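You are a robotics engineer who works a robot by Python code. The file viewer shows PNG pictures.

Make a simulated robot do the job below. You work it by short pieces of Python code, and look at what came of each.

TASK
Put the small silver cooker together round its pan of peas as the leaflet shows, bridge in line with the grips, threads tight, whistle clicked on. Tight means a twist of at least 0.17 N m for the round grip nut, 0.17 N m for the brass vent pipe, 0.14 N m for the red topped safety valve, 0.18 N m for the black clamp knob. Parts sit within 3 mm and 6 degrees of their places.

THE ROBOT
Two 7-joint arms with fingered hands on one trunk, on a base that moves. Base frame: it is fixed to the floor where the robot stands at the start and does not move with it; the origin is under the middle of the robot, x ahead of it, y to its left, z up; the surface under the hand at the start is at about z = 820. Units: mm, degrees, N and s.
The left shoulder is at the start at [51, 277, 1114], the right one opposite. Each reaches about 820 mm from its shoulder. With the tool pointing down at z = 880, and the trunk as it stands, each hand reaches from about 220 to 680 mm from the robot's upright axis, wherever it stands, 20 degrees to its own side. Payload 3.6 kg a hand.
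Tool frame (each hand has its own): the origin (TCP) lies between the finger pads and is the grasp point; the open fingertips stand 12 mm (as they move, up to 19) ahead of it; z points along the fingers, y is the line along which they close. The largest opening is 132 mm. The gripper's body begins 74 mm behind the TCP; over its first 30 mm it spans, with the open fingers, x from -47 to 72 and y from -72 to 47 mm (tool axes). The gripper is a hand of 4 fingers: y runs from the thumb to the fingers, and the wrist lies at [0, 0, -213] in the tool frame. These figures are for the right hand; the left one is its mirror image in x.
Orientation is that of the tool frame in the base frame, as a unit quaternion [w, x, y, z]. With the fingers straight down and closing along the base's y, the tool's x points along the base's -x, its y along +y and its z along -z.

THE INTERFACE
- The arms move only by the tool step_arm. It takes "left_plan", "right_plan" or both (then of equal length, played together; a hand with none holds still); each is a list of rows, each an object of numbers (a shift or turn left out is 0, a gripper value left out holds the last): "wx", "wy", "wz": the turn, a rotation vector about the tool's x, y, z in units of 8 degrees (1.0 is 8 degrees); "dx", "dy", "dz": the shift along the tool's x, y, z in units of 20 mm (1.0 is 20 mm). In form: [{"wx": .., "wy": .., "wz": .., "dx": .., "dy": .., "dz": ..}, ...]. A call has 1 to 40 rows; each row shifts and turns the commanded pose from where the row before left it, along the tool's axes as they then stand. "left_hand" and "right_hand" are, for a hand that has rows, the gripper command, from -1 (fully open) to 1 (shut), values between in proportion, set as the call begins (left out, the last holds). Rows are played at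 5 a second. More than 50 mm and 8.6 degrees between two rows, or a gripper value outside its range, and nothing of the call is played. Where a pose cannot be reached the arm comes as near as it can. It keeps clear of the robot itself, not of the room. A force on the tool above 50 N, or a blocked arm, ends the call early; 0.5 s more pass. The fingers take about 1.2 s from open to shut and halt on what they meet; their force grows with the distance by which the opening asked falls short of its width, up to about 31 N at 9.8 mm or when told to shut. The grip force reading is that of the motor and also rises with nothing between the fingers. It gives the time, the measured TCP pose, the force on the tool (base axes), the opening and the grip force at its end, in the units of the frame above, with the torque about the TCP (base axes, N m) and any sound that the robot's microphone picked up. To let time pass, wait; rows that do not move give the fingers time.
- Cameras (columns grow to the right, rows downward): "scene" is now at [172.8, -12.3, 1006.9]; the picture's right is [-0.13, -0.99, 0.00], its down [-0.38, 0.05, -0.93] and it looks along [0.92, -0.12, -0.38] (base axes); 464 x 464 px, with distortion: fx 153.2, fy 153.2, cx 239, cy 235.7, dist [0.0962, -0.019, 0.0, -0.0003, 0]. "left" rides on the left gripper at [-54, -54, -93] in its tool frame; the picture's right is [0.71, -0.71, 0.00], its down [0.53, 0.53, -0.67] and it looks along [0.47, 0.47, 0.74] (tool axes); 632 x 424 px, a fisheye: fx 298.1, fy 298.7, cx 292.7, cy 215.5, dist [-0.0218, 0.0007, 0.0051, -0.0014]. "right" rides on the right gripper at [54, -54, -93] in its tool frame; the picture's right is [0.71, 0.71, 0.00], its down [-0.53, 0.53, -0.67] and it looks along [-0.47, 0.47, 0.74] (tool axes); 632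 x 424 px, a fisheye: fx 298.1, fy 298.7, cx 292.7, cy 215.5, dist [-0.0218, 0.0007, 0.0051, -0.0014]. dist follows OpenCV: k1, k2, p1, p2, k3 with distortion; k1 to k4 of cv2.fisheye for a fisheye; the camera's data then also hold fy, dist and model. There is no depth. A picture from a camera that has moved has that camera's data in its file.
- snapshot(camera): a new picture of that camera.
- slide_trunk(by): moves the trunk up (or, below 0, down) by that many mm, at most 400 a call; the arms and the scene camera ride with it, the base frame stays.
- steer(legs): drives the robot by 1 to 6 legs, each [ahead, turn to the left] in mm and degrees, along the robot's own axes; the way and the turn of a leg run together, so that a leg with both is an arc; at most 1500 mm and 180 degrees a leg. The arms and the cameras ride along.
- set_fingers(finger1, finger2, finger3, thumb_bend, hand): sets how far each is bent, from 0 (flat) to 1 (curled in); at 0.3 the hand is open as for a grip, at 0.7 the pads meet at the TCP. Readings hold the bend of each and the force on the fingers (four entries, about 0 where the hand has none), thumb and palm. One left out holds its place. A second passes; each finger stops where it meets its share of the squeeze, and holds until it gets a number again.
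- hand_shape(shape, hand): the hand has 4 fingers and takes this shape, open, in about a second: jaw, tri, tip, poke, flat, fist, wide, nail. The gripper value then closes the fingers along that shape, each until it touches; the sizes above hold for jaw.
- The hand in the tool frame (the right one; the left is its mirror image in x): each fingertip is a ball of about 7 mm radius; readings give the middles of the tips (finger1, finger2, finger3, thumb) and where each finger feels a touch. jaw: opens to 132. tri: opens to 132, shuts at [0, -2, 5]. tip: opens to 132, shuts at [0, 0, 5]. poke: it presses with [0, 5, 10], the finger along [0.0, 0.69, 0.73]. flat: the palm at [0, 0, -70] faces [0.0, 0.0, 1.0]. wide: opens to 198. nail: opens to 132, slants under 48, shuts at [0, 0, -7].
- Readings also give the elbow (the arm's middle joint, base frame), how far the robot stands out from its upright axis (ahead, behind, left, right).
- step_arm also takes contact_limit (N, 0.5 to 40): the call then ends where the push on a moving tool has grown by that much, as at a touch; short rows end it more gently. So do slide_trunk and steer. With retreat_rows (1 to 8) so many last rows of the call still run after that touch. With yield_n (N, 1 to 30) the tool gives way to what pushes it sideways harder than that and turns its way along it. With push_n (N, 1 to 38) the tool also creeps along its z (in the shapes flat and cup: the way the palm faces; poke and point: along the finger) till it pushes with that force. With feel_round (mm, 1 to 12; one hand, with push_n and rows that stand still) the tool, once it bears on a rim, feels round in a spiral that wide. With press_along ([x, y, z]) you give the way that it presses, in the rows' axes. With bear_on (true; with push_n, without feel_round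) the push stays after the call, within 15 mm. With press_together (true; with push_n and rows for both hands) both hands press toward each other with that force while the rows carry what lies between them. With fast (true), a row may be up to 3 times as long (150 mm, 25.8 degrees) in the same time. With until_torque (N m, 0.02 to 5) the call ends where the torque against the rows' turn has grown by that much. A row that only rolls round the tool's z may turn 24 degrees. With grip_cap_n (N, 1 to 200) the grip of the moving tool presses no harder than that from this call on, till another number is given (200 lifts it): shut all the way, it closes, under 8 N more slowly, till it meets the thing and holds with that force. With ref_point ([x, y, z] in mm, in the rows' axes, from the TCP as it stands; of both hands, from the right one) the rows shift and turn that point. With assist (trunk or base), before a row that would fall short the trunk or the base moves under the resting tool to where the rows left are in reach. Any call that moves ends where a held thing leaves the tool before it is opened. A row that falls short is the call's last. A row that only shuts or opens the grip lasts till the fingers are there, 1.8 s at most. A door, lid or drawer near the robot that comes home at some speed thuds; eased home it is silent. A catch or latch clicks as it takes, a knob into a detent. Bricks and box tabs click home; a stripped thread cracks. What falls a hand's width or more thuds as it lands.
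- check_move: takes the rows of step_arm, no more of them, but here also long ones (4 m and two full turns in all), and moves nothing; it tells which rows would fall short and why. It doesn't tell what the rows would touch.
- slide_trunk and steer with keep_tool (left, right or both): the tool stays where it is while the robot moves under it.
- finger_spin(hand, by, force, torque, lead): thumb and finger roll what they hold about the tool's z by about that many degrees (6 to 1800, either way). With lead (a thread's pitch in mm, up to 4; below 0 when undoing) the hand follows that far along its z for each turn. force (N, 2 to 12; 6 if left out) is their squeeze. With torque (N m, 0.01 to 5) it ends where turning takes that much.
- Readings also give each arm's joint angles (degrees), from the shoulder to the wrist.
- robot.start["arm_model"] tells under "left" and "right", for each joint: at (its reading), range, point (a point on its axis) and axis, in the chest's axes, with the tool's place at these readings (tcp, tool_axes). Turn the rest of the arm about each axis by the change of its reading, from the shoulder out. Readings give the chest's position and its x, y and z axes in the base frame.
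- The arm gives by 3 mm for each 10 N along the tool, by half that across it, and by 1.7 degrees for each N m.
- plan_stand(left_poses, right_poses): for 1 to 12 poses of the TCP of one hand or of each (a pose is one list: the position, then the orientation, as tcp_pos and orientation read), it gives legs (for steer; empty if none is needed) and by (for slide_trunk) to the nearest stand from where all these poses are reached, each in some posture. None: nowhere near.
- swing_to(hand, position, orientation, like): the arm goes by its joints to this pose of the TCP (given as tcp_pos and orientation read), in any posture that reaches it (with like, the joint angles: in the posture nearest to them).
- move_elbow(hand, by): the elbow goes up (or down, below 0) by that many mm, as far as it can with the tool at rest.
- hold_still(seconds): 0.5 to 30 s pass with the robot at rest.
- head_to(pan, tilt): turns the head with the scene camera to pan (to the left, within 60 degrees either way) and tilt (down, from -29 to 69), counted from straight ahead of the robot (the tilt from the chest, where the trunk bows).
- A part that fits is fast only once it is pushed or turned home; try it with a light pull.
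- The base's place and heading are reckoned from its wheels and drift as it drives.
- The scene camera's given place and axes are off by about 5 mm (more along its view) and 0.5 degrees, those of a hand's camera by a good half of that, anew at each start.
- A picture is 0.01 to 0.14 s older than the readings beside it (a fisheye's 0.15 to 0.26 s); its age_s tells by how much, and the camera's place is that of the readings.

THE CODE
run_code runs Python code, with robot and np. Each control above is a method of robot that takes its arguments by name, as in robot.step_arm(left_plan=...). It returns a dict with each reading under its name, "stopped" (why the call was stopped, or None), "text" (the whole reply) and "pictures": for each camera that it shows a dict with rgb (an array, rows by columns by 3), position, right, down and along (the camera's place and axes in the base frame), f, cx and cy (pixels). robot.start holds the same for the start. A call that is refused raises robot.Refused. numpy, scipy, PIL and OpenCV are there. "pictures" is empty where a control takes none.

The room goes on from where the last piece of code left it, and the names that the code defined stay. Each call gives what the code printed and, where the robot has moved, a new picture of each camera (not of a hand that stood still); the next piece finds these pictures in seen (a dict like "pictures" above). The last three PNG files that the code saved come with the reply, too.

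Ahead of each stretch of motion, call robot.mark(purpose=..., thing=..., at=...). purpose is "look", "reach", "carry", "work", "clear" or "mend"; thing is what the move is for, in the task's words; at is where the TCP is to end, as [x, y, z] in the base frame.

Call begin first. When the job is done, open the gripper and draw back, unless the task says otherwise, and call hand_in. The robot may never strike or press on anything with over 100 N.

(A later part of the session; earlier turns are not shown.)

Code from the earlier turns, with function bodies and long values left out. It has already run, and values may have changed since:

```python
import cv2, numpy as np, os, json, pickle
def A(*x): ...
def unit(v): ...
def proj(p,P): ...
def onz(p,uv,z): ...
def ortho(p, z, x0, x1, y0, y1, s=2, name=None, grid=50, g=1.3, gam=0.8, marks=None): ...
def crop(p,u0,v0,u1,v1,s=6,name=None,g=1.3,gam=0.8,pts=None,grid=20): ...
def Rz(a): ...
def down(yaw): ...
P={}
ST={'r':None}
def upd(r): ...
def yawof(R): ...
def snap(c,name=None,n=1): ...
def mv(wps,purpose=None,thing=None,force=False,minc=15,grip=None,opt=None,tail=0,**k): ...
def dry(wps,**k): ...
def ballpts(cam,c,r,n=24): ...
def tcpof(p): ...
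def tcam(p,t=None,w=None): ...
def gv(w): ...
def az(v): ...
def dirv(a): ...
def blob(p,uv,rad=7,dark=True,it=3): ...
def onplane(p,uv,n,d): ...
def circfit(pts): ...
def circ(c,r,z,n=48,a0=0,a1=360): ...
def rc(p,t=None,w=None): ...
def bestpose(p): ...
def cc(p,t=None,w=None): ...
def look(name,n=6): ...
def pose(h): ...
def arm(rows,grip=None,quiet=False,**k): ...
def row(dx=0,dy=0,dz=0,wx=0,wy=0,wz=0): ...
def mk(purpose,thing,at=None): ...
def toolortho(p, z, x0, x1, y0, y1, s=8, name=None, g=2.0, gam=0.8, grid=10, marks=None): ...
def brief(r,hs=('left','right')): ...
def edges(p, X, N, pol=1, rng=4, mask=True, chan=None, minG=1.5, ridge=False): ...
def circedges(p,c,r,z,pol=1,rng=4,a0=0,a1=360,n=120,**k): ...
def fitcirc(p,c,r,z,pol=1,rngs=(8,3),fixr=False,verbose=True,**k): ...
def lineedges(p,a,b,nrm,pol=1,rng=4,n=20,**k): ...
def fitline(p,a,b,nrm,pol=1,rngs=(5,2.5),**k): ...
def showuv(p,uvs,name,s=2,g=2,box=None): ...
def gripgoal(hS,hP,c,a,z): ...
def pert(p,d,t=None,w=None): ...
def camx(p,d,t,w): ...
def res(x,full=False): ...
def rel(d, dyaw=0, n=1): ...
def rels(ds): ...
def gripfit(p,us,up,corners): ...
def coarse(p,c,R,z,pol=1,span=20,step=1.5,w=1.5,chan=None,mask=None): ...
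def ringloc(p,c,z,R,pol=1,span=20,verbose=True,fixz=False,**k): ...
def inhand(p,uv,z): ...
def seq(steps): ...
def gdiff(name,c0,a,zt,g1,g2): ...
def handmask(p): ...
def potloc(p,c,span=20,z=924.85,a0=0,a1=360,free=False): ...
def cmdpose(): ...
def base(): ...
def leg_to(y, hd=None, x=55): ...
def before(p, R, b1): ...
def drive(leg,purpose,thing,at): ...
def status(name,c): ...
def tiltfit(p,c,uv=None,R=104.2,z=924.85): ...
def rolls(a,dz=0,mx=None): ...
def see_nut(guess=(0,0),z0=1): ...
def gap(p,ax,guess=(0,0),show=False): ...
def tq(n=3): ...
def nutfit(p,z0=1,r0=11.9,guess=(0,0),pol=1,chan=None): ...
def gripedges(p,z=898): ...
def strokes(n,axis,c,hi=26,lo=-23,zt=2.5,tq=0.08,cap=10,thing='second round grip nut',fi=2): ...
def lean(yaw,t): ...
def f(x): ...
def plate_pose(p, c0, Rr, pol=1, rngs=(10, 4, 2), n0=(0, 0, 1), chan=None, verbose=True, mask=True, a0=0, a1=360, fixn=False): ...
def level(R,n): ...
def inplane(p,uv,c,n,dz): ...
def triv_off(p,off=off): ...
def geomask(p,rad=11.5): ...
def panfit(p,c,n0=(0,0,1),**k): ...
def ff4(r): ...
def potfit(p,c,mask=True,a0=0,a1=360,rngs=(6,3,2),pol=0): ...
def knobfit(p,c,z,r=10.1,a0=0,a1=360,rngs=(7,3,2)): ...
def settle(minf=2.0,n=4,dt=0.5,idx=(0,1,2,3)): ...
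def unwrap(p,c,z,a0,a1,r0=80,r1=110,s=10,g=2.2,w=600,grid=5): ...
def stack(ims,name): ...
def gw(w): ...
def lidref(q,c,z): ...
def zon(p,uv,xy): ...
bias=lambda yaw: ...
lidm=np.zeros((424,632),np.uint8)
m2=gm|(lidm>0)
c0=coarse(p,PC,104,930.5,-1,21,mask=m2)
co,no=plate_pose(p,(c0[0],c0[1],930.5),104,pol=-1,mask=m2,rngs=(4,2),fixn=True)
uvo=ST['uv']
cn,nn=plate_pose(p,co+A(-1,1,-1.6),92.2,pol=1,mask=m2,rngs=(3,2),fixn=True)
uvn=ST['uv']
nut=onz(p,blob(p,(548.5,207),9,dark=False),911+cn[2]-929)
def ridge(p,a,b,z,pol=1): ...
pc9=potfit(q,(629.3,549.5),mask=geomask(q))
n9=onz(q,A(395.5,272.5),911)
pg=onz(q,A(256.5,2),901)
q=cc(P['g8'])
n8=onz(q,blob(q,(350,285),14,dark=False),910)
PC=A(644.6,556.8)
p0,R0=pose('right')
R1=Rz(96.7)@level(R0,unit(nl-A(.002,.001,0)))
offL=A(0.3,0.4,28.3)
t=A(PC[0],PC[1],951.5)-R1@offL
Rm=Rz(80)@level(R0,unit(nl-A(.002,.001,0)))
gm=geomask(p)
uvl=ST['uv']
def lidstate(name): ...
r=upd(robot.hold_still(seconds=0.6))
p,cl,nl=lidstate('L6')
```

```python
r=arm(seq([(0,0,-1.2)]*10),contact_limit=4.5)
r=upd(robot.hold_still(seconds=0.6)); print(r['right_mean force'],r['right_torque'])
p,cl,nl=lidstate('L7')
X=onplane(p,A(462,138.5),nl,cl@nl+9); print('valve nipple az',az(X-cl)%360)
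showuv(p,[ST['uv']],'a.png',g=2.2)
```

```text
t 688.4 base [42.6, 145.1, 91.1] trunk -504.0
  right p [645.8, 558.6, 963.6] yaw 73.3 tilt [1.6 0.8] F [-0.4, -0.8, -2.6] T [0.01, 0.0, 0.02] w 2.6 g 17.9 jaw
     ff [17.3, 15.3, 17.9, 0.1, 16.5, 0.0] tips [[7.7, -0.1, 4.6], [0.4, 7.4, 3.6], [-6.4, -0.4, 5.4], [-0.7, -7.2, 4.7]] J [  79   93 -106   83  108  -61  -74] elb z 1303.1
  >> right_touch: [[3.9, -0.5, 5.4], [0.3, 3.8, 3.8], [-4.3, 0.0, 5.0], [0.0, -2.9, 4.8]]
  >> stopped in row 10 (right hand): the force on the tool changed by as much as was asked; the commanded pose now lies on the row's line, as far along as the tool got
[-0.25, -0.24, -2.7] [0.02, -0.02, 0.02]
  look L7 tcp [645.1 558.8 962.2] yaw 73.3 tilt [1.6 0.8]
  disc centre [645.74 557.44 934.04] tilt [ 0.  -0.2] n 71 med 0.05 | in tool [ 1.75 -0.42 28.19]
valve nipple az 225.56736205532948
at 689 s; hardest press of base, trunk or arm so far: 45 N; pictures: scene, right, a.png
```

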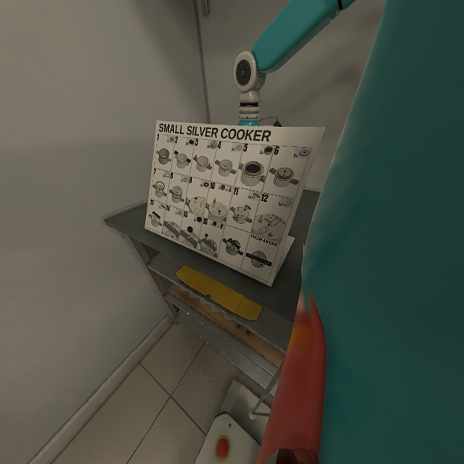

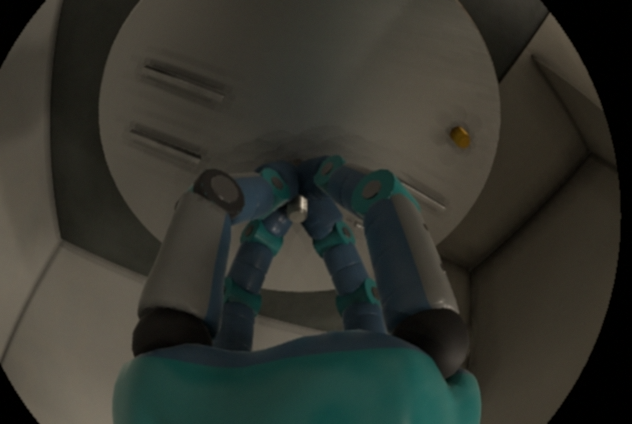

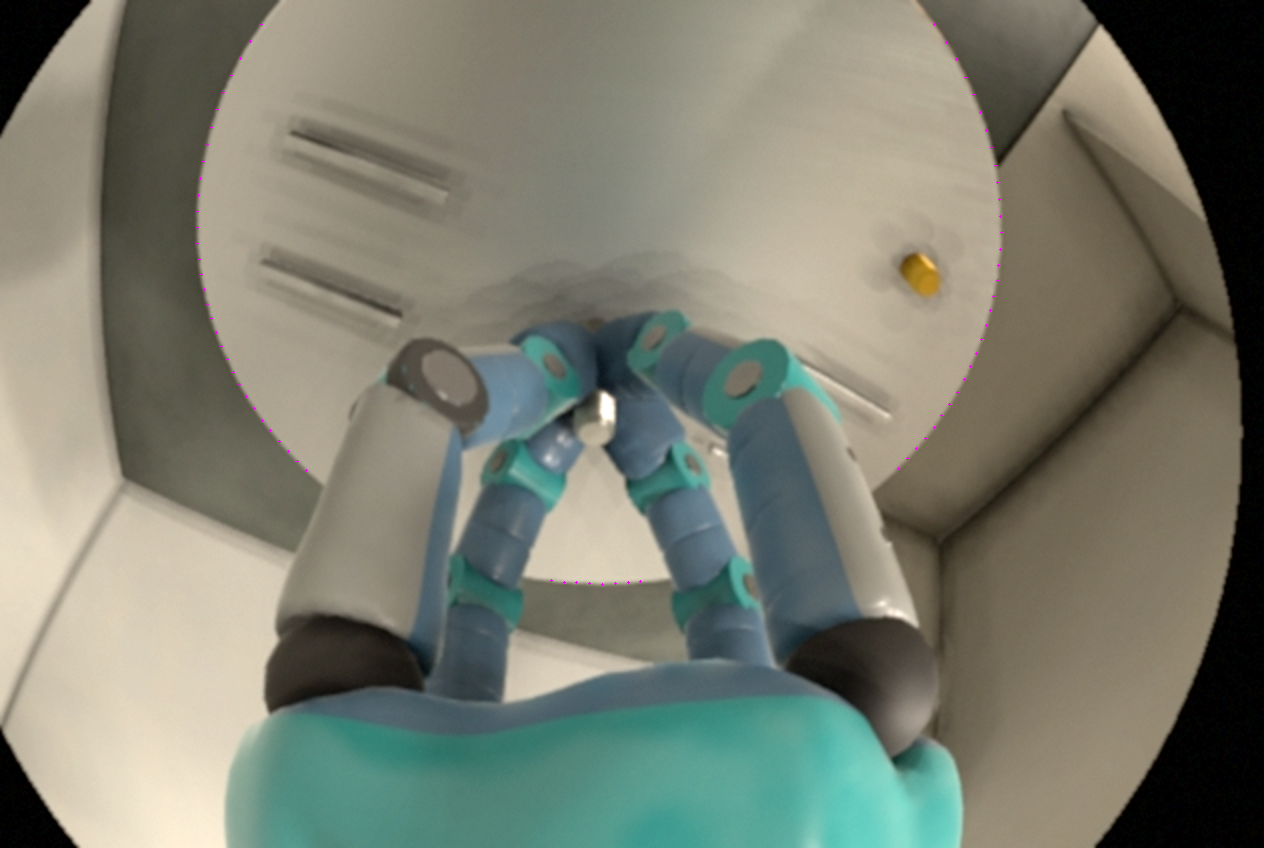

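```python
r=arm(seq([(0,0,-0.7),(0,0,-0.7)]),contact_limit=4,quiet=True); print(r['right_force'],r['right_tcp_pos'])
mk('clear','big lid')
r=arm([row(),row()],grip=gv(34),quiet=True)
if ff4(r).max()>0.6: r=upd(robot.hold_still(seconds=0.6))
print(ff4(r),r['right_width'])
p0,R0=pose('right')
r=mv([(p0+A(0,0,32),None),(A(650,480,1015),down(35))],'clear','big lid',step=25,blend=12)
p=look('pot11',n=8); gm=geomask(p)
cl,nl=plate_pose(p,(645,557.5,934),108.1,pol=0,mask=gm,rngs=(8,4,2)); uvl=ST['uv']
showuv(p,[uvl],'a.png',g=2.2)
ortho(p,934,500,790,370,760,3,'b.png',g=2)
```

```text
[-0.5, -1.7, -0.4] [645.8, 558.7, 963.5]
[0.1 0.1 0.1 0. ] 34.8
clear: shelf 100 leaflet arm 87 hand 84 | elbow z 1306..1327 end [ 619.  210. 1327.] J [  85.  110. -106.   98.  106.  -68.  -36.] err 0.0
t 693.9 base [42.6, 145.2, 91.1] trunk -504.0
  right p [646.3, 479.2, 1013.8] yaw 35.0 tilt [0.  0.3] F [-0.1, -1.1, -0.4] T [-0.01, -0.03, -0.01] w 34.8 g 0.1 jaw
     ff [0.0, 0.0, 0.0, 0.0, 0.0, 0.0] tips [[24.3, 0.0, 5.0], [-0.2, 22.5, 5.3], [-23.1, 0.2, 5.4], [-0.2, -23.2, 5.2]] J [  82  110 -103   98  106  -68  -35] elb z 1327.7
  look pot11 tcp [ 647.2  478.8 1012.9] yaw 35.0 tilt [0.  0.3]
  disc centre [645.96 553.58 935.09] tilt [ 0.2 -0.3] n 58 med 0.06 | in tool [-41.64  61.62  78.19]
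at 694 s; hardest press of base, trunk or arm so far: 45 N; pictures: scene, right, a.png, b.png
```

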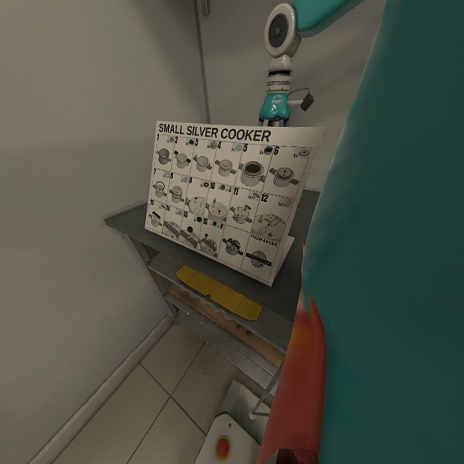

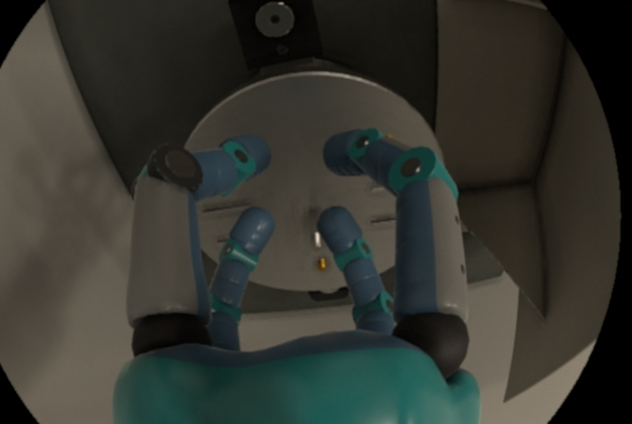

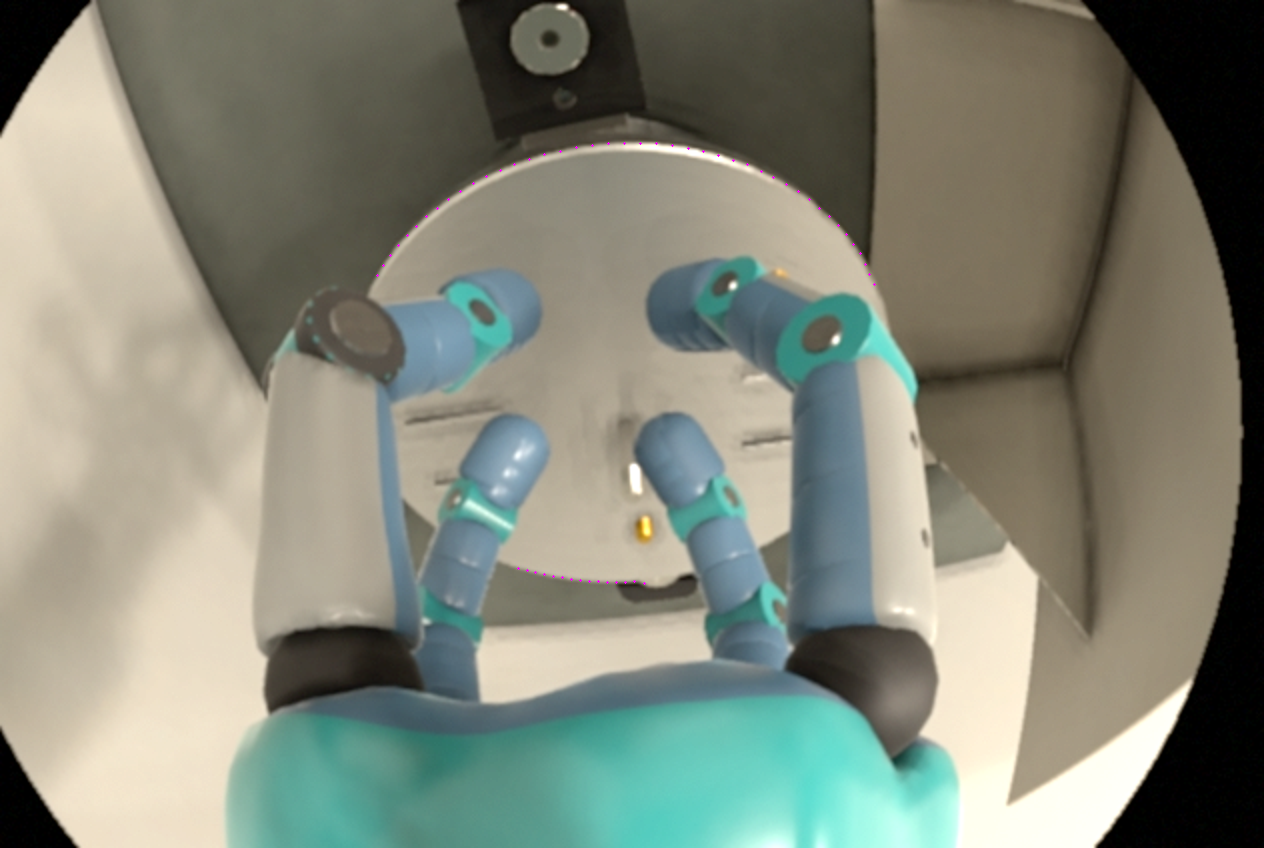

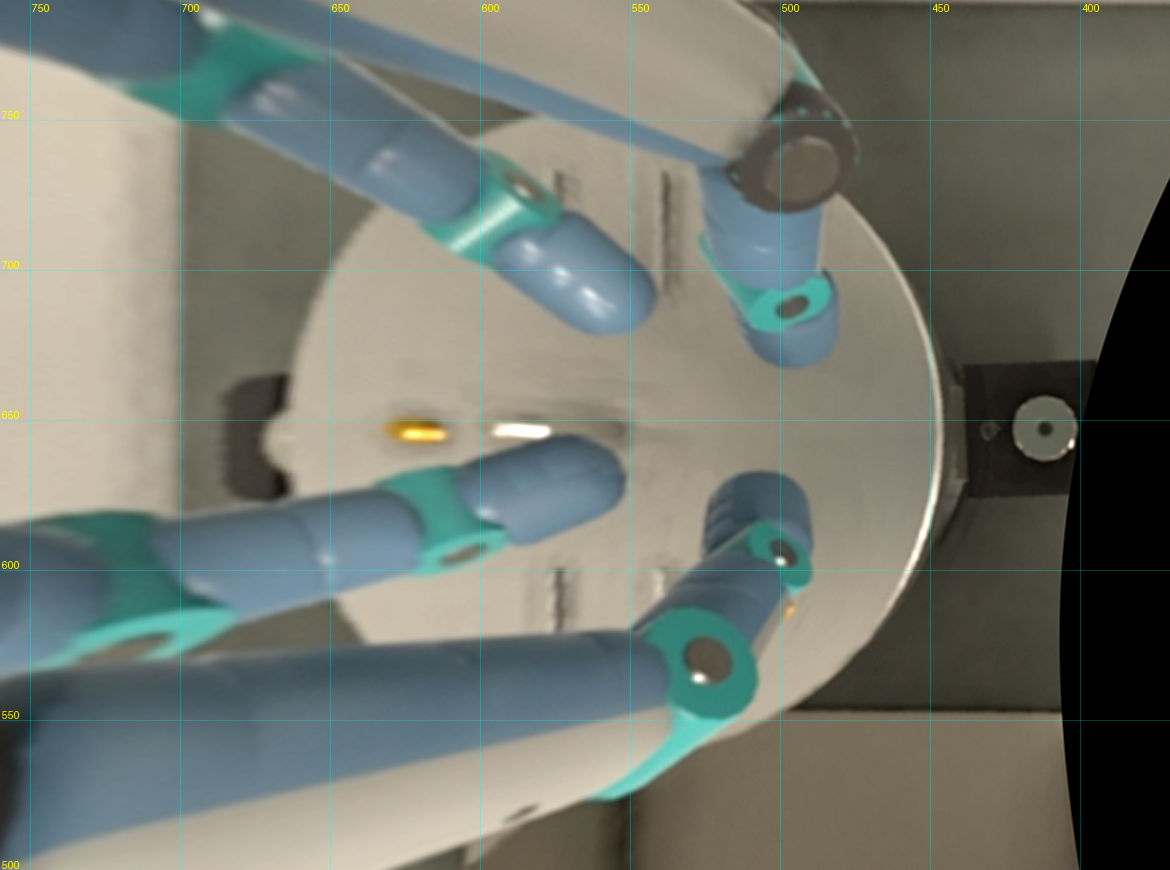

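```python
import inspect
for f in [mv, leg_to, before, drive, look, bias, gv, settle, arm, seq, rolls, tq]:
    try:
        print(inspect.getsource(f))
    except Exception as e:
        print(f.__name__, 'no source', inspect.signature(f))
print(pose('right'), base())
```

```text
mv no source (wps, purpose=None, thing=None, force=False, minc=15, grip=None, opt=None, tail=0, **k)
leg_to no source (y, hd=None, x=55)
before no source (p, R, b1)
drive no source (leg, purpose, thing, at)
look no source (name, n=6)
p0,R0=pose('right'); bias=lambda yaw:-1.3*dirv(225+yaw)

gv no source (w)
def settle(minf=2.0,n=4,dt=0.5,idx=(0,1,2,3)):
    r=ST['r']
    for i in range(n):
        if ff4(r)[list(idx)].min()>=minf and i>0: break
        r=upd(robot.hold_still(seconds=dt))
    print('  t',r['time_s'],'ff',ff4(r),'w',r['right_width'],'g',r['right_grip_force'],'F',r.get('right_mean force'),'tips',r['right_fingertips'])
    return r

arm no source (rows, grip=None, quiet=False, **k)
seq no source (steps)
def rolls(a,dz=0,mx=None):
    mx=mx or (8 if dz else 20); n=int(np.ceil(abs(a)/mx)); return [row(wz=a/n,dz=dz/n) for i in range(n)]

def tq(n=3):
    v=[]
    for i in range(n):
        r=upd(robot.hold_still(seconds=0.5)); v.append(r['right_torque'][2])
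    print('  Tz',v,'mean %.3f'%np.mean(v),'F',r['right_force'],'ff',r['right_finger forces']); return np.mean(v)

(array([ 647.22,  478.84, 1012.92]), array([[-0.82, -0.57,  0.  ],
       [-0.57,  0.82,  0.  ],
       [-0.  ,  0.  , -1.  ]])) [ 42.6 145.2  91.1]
at 694 s; hardest press of base, trunk or arm so far: 45 N; pictures: none, as the robot has not moved
```

```python
p=snap('right','s0',6)
print(p.keys() if isinstance(p,dict) else type(p))
print(list(P.keys())[-40:])
```

```text
dict_keys(['position', 'right', 'down', 'along', 'f', 'cx', 'cy', 'fy', 'dist', 'model', 'age_s', 'rgb', 'st'])
['pn12', 'pn13', 'pn14', 'pn15', 'pn16', 'pot8', 'pl0', 'pl1', 'pl2', 'pl3', 'pl4', 'pl5', 'pl6', 'pl7', 'pot9', 'g0', 's10', 'g1', 'g2', 'g3', 'g4', 'g5', 'g6', 'g7', 'g8', 'g9', 'g10', 'g11', 'pot10', 'L0', 's11', 'L1', 'L2', 'L3', 'L4', 'L5', 'L6', 'L7', 'pot11', 's0']
at 694 s; hardest press of base, trunk or arm so far: 45 N; pictures: none, as the robot has not moved
```

```python
from PIL import Image
p=P['s0']
crop(p,0,0,632,424,s=2,name='a.png',g=1.5,grid=100)
ortho(p,934,520,770,400,720,s=4,name='b.png',grid=20,g=1.5)
ps=snap('scene','s12',4)
crop(ps,0,0,464,464,s=2,name='c.png',g=1.2,grid=100)
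```

```text
at 694 s; hardest press of base, trunk or arm so far: 45 N; pictures: a.png, b.png, c.png
```

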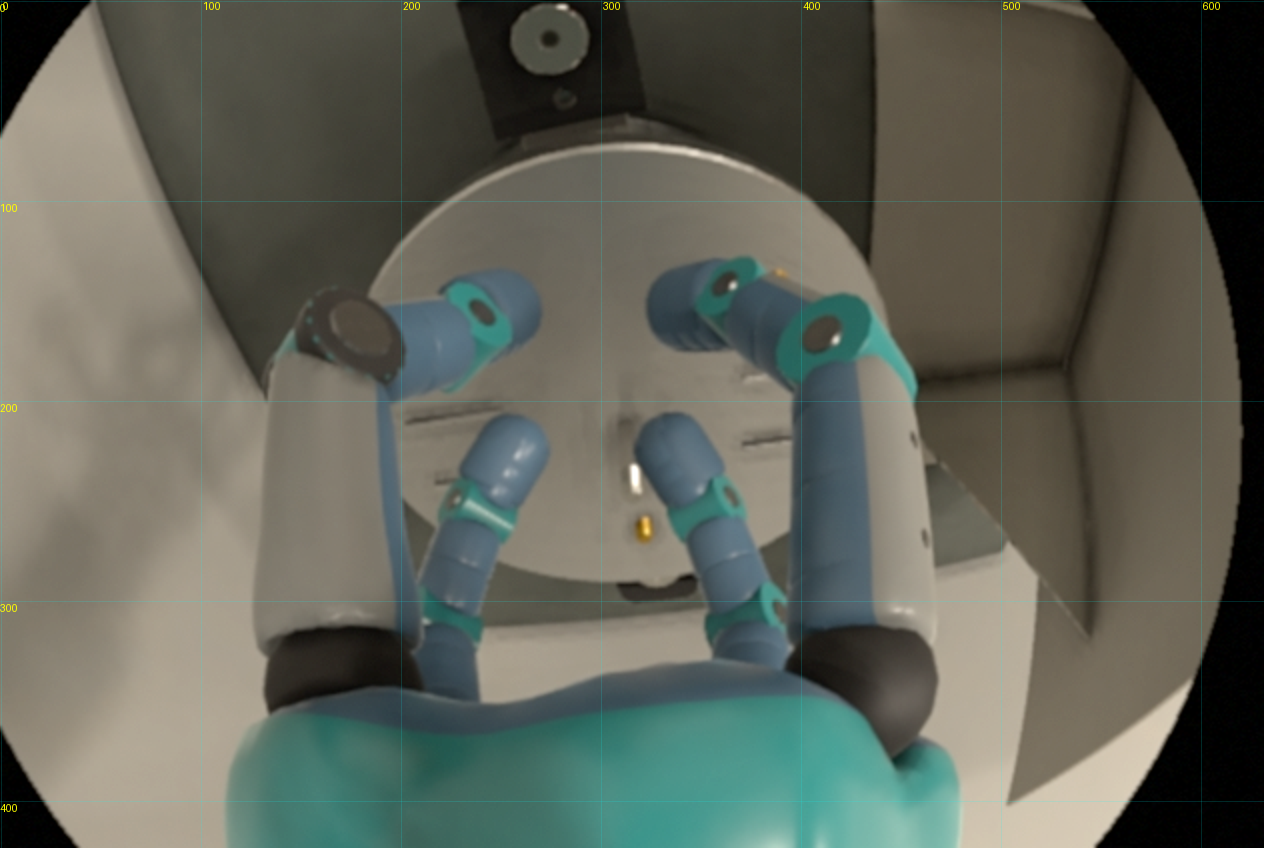

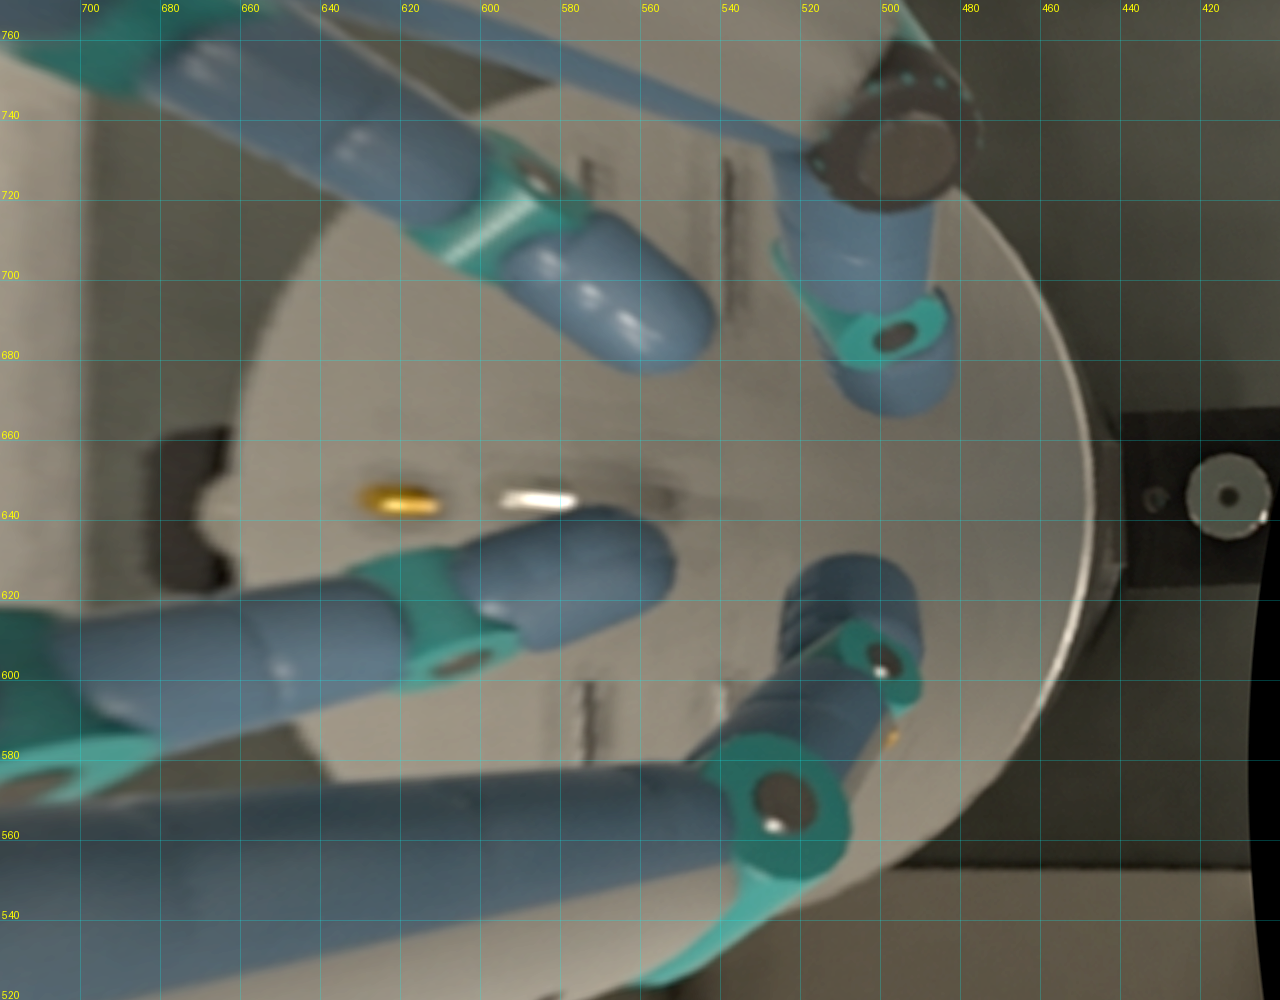

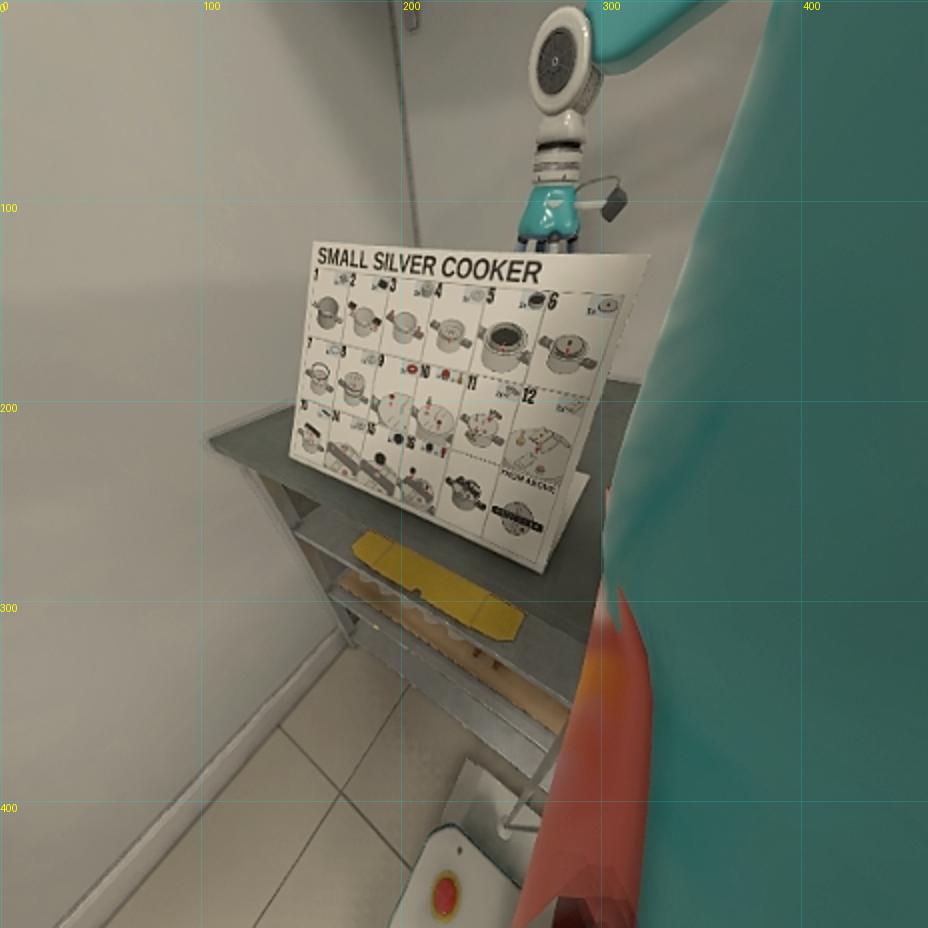

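```python
for n in ['L0','L1','L2','L3','L4','L5']:
    p=P[n]; print(n,p['position'],p.get('tp'),proj(p,A([480,212,829])))
crop(P['L0'],0,0,632,424,s=2,name='a.png',g=1.4,grid=100)
crop(P['L1'],0,0,632,424,s=2,name='b.png',g=1.4,grid=100)
crop(P['L4'],0,0,632,424,s=2,name='c.png',g=1.4,grid=100)
```

```text
L0 [ 638.6  -39.4 1079.5] None [505.62 172.48]
L1 [ 493.9   66.8 1012.5] None [492.59  82.31]
L2 [493.8  67.  968. ] None [529.31 106.98]
L3 [494.4  67.9 981.8] None [516.29  97.05]
L4 [ 601.1  391.1 1088. ] None [ 147.31 -150.14]
L5 [ 677.5  488.3 1072.3] None [600.93 -49.4 ]
at 694 s; hardest press of base, trunk or arm so far: 45 N; pictures: a.png, b.png, c.png
```

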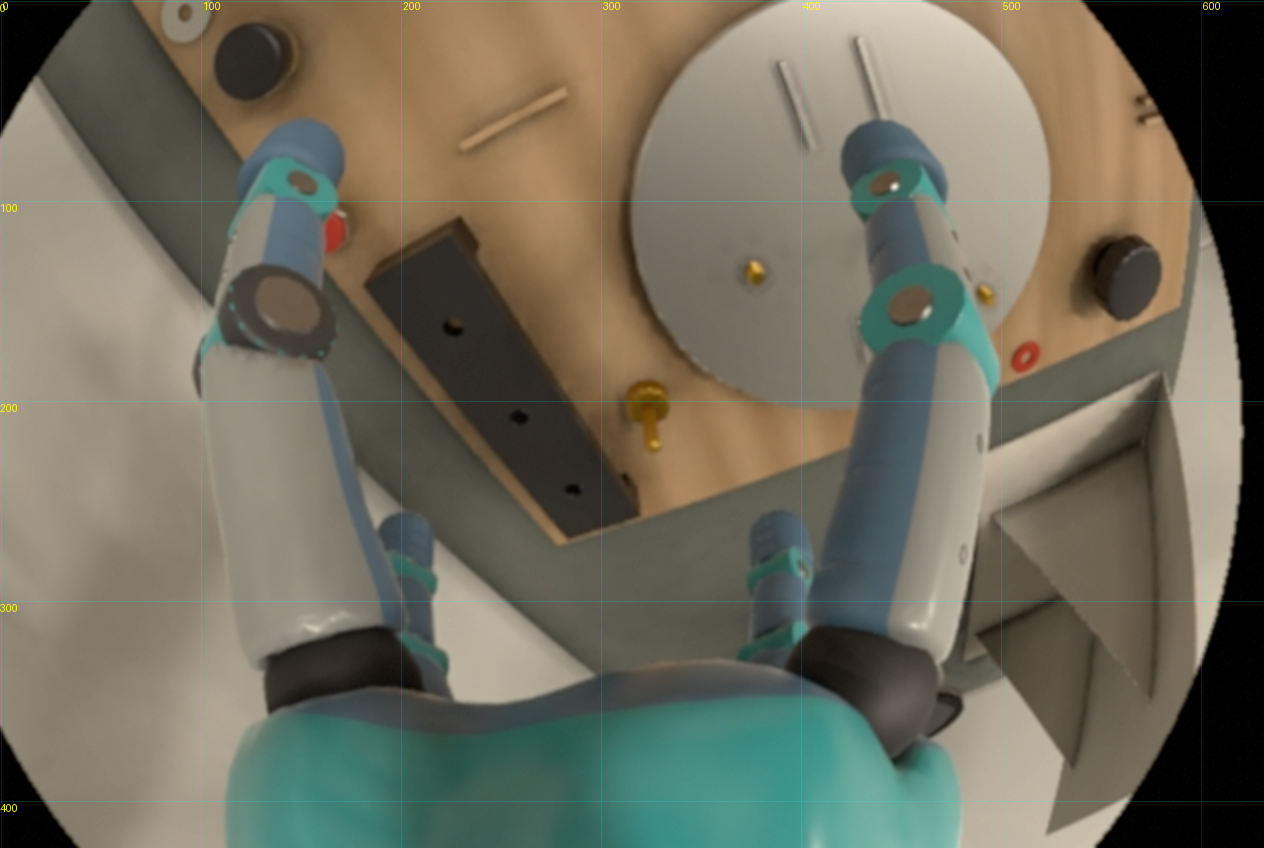

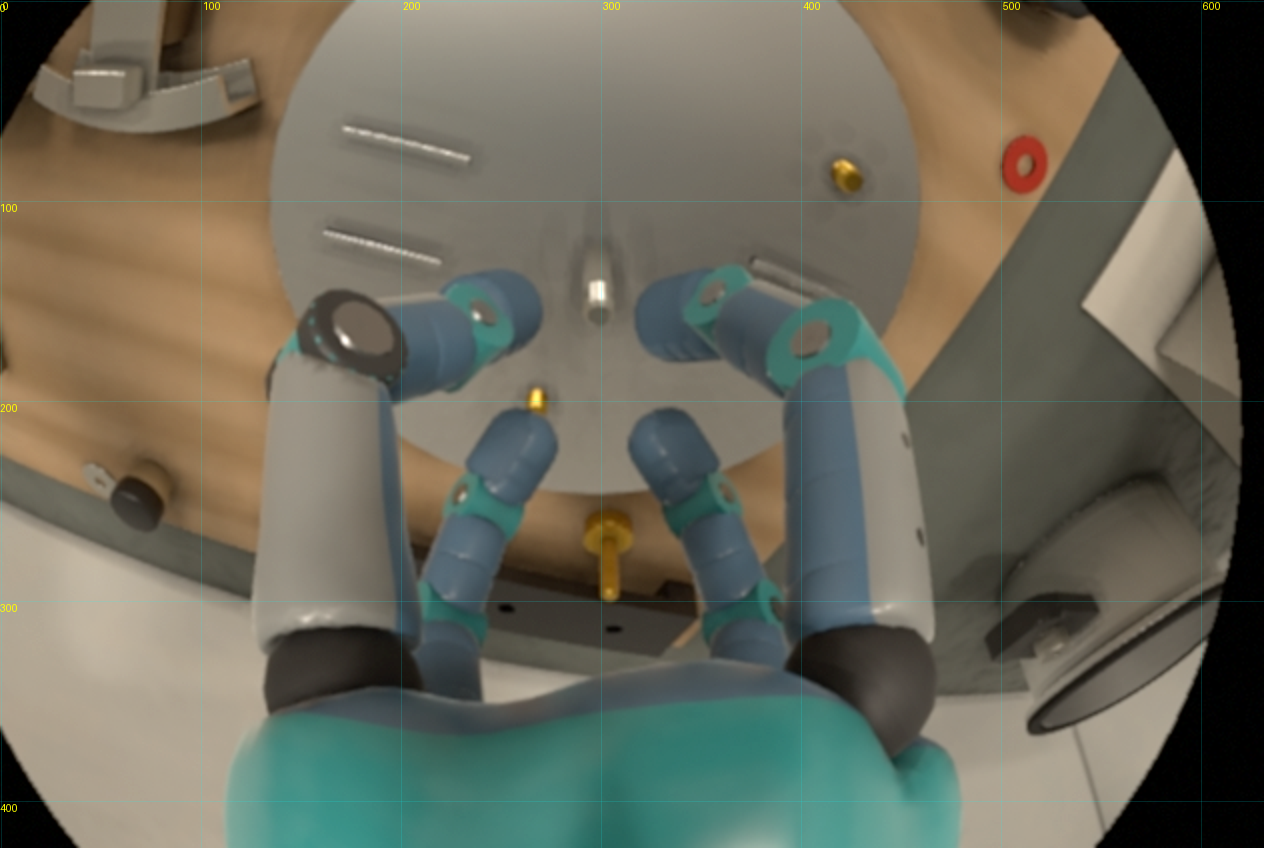

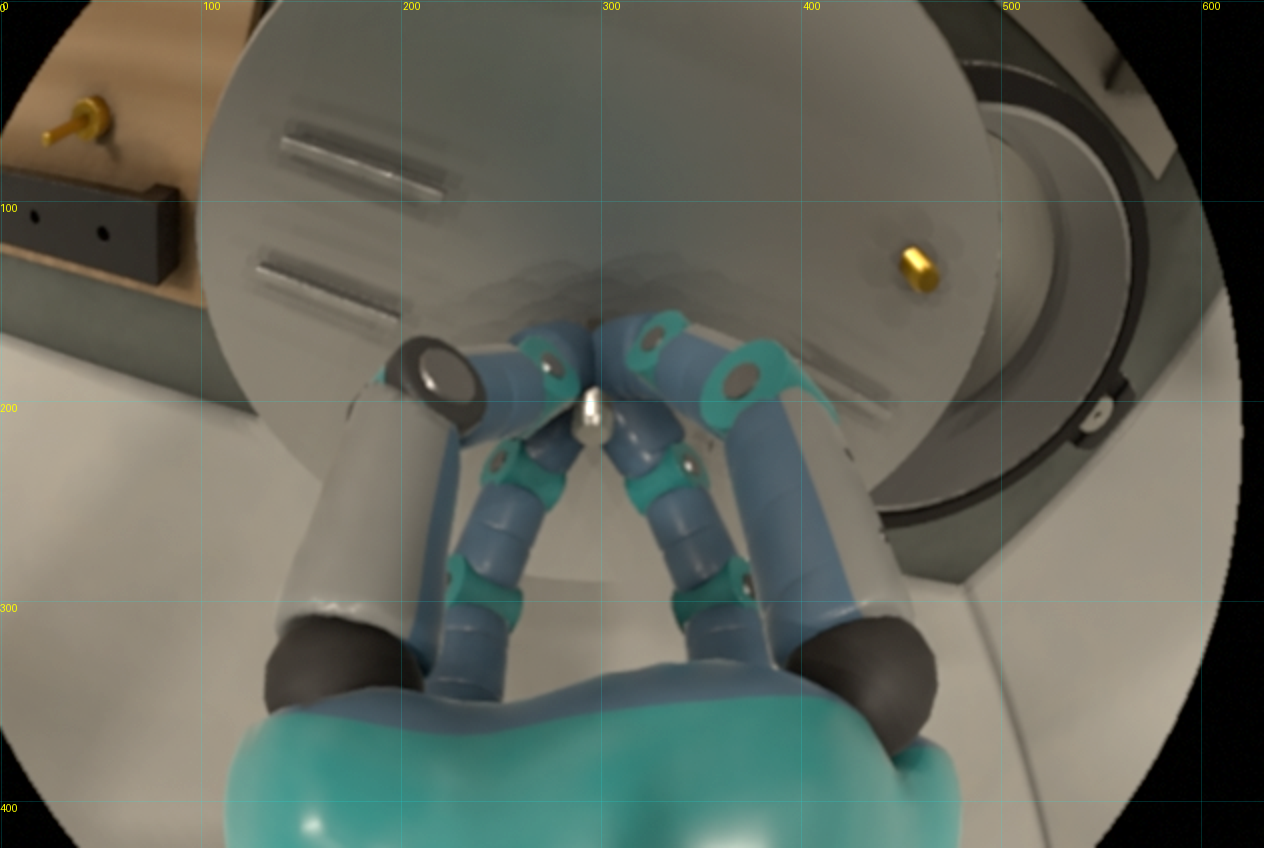

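```python
ims=[]
for n in ['L0','L1','L2','L3']:
    p=P[n]; uv=proj(p,A([480,212,829])); 
    uv={'L0':(512,178),'L1':(511,82)}.get(n,uv+A([18,0]))
    im=Image.fromarray(p['rgb'].astype('uint8')[int(uv[1])-25:int(uv[1])+25,int(uv[0])-25:int(uv[0])+25]).resize((400,400),Image.BICUBIC)
    ims.append(im)
W=Image.new('RGB',(1600,400))
for i,im in enumerate(ims): W.paste(im,(400*i,0))
W.save('a.png')
ortho(P['L1'],830,380,540,140,320,s=6,name='b.png',grid=20,g=1.4)
ortho(P['L0'],830,340,560,120,400,s=4,name='c.png',grid=20,g=1.4)
```

```text
at 694 s; hardest press of base, trunk or arm so far: 45 N; pictures: a.png, b.png, c.png
```

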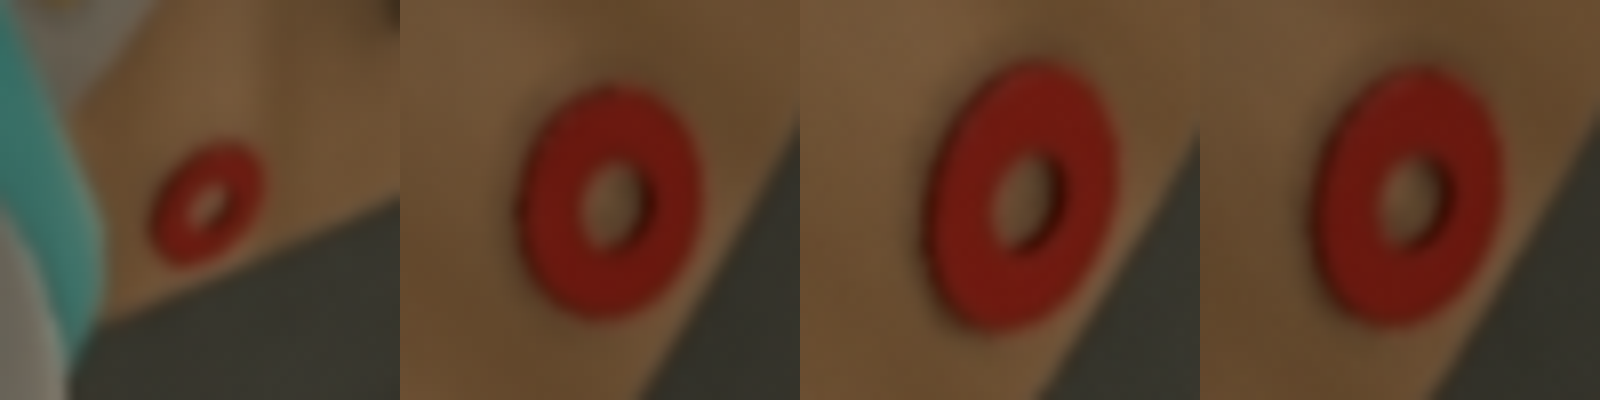

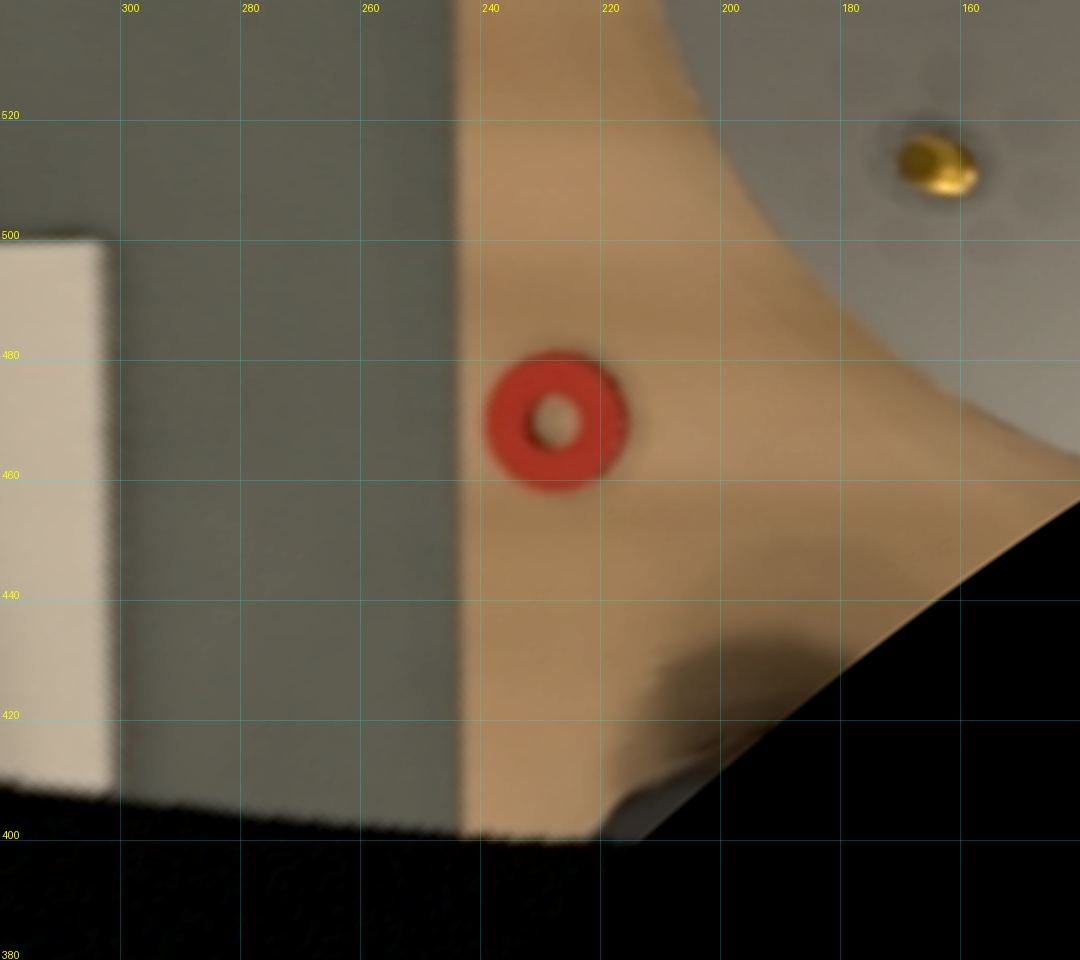

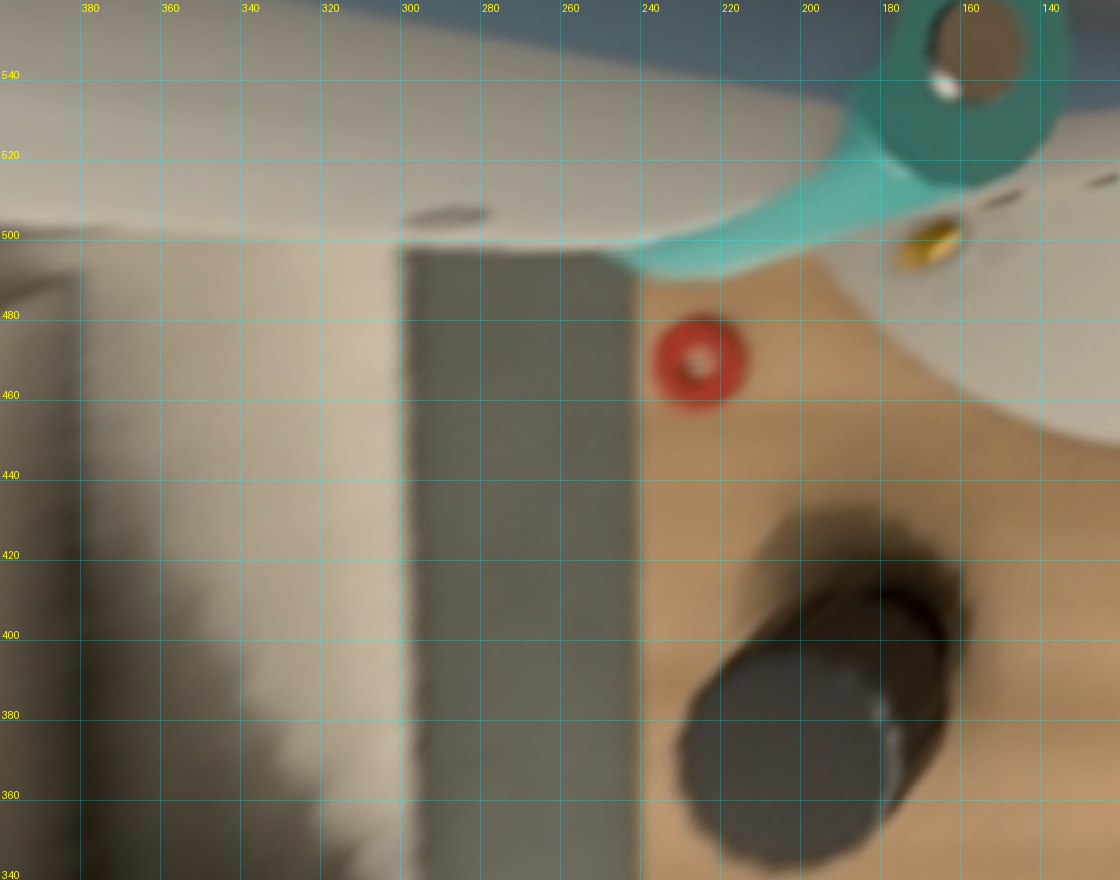

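```python
print(leg_to(-120,x=40))
leg=[-265,-0.7]
r=drive(leg,'reach','red washer',[647,214,1013])
print(pose('right'),base())
p=look('w0')
crop(p,0,0,632,424,s=2,name='a.png',g=1.4,grid=100)
```

```text
([-265.2, -2.299999999999997], array([  42.37, -120.  ,   88.8 ]))
t 696.4 base [40.0, -121.3, 90.0] trunk -504.0
  right p [651.6, 201.5, 1014.0] yaw 34.2 tilt [0.1 0.1] F [-0.2, -0.2, -0.9] T [0.04, -0.02, -0.01] w 34.8 g 0.0 jaw
     ff [0.0, 0.0, 0.1, 0.0, 0.0, 0.0] tips [[24.3, 0.0, 5.0], [-0.2, 22.5, 5.3], [-23.1, 0.2, 5.4], [-0.2, -23.2, 5.2]] J [  82  110 -103   98  106  -68  -35] elb z 1328.5
(array([ 651.6,  201.5, 1014. ]), array([[-0.83, -0.56,  0.  ],
       [-0.56,  0.83,  0.  ],
       [-0.  ,  0.  , -1.  ]])) [  40.  -121.3   90. ]
  look w0 tcp [ 652.1  201.8 1014.1] yaw 34.3 tilt [0.1 0.2]
at 696 s; hardest press of base, trunk or arm so far: 45 N; pictures: scene, right, left, a.png
```

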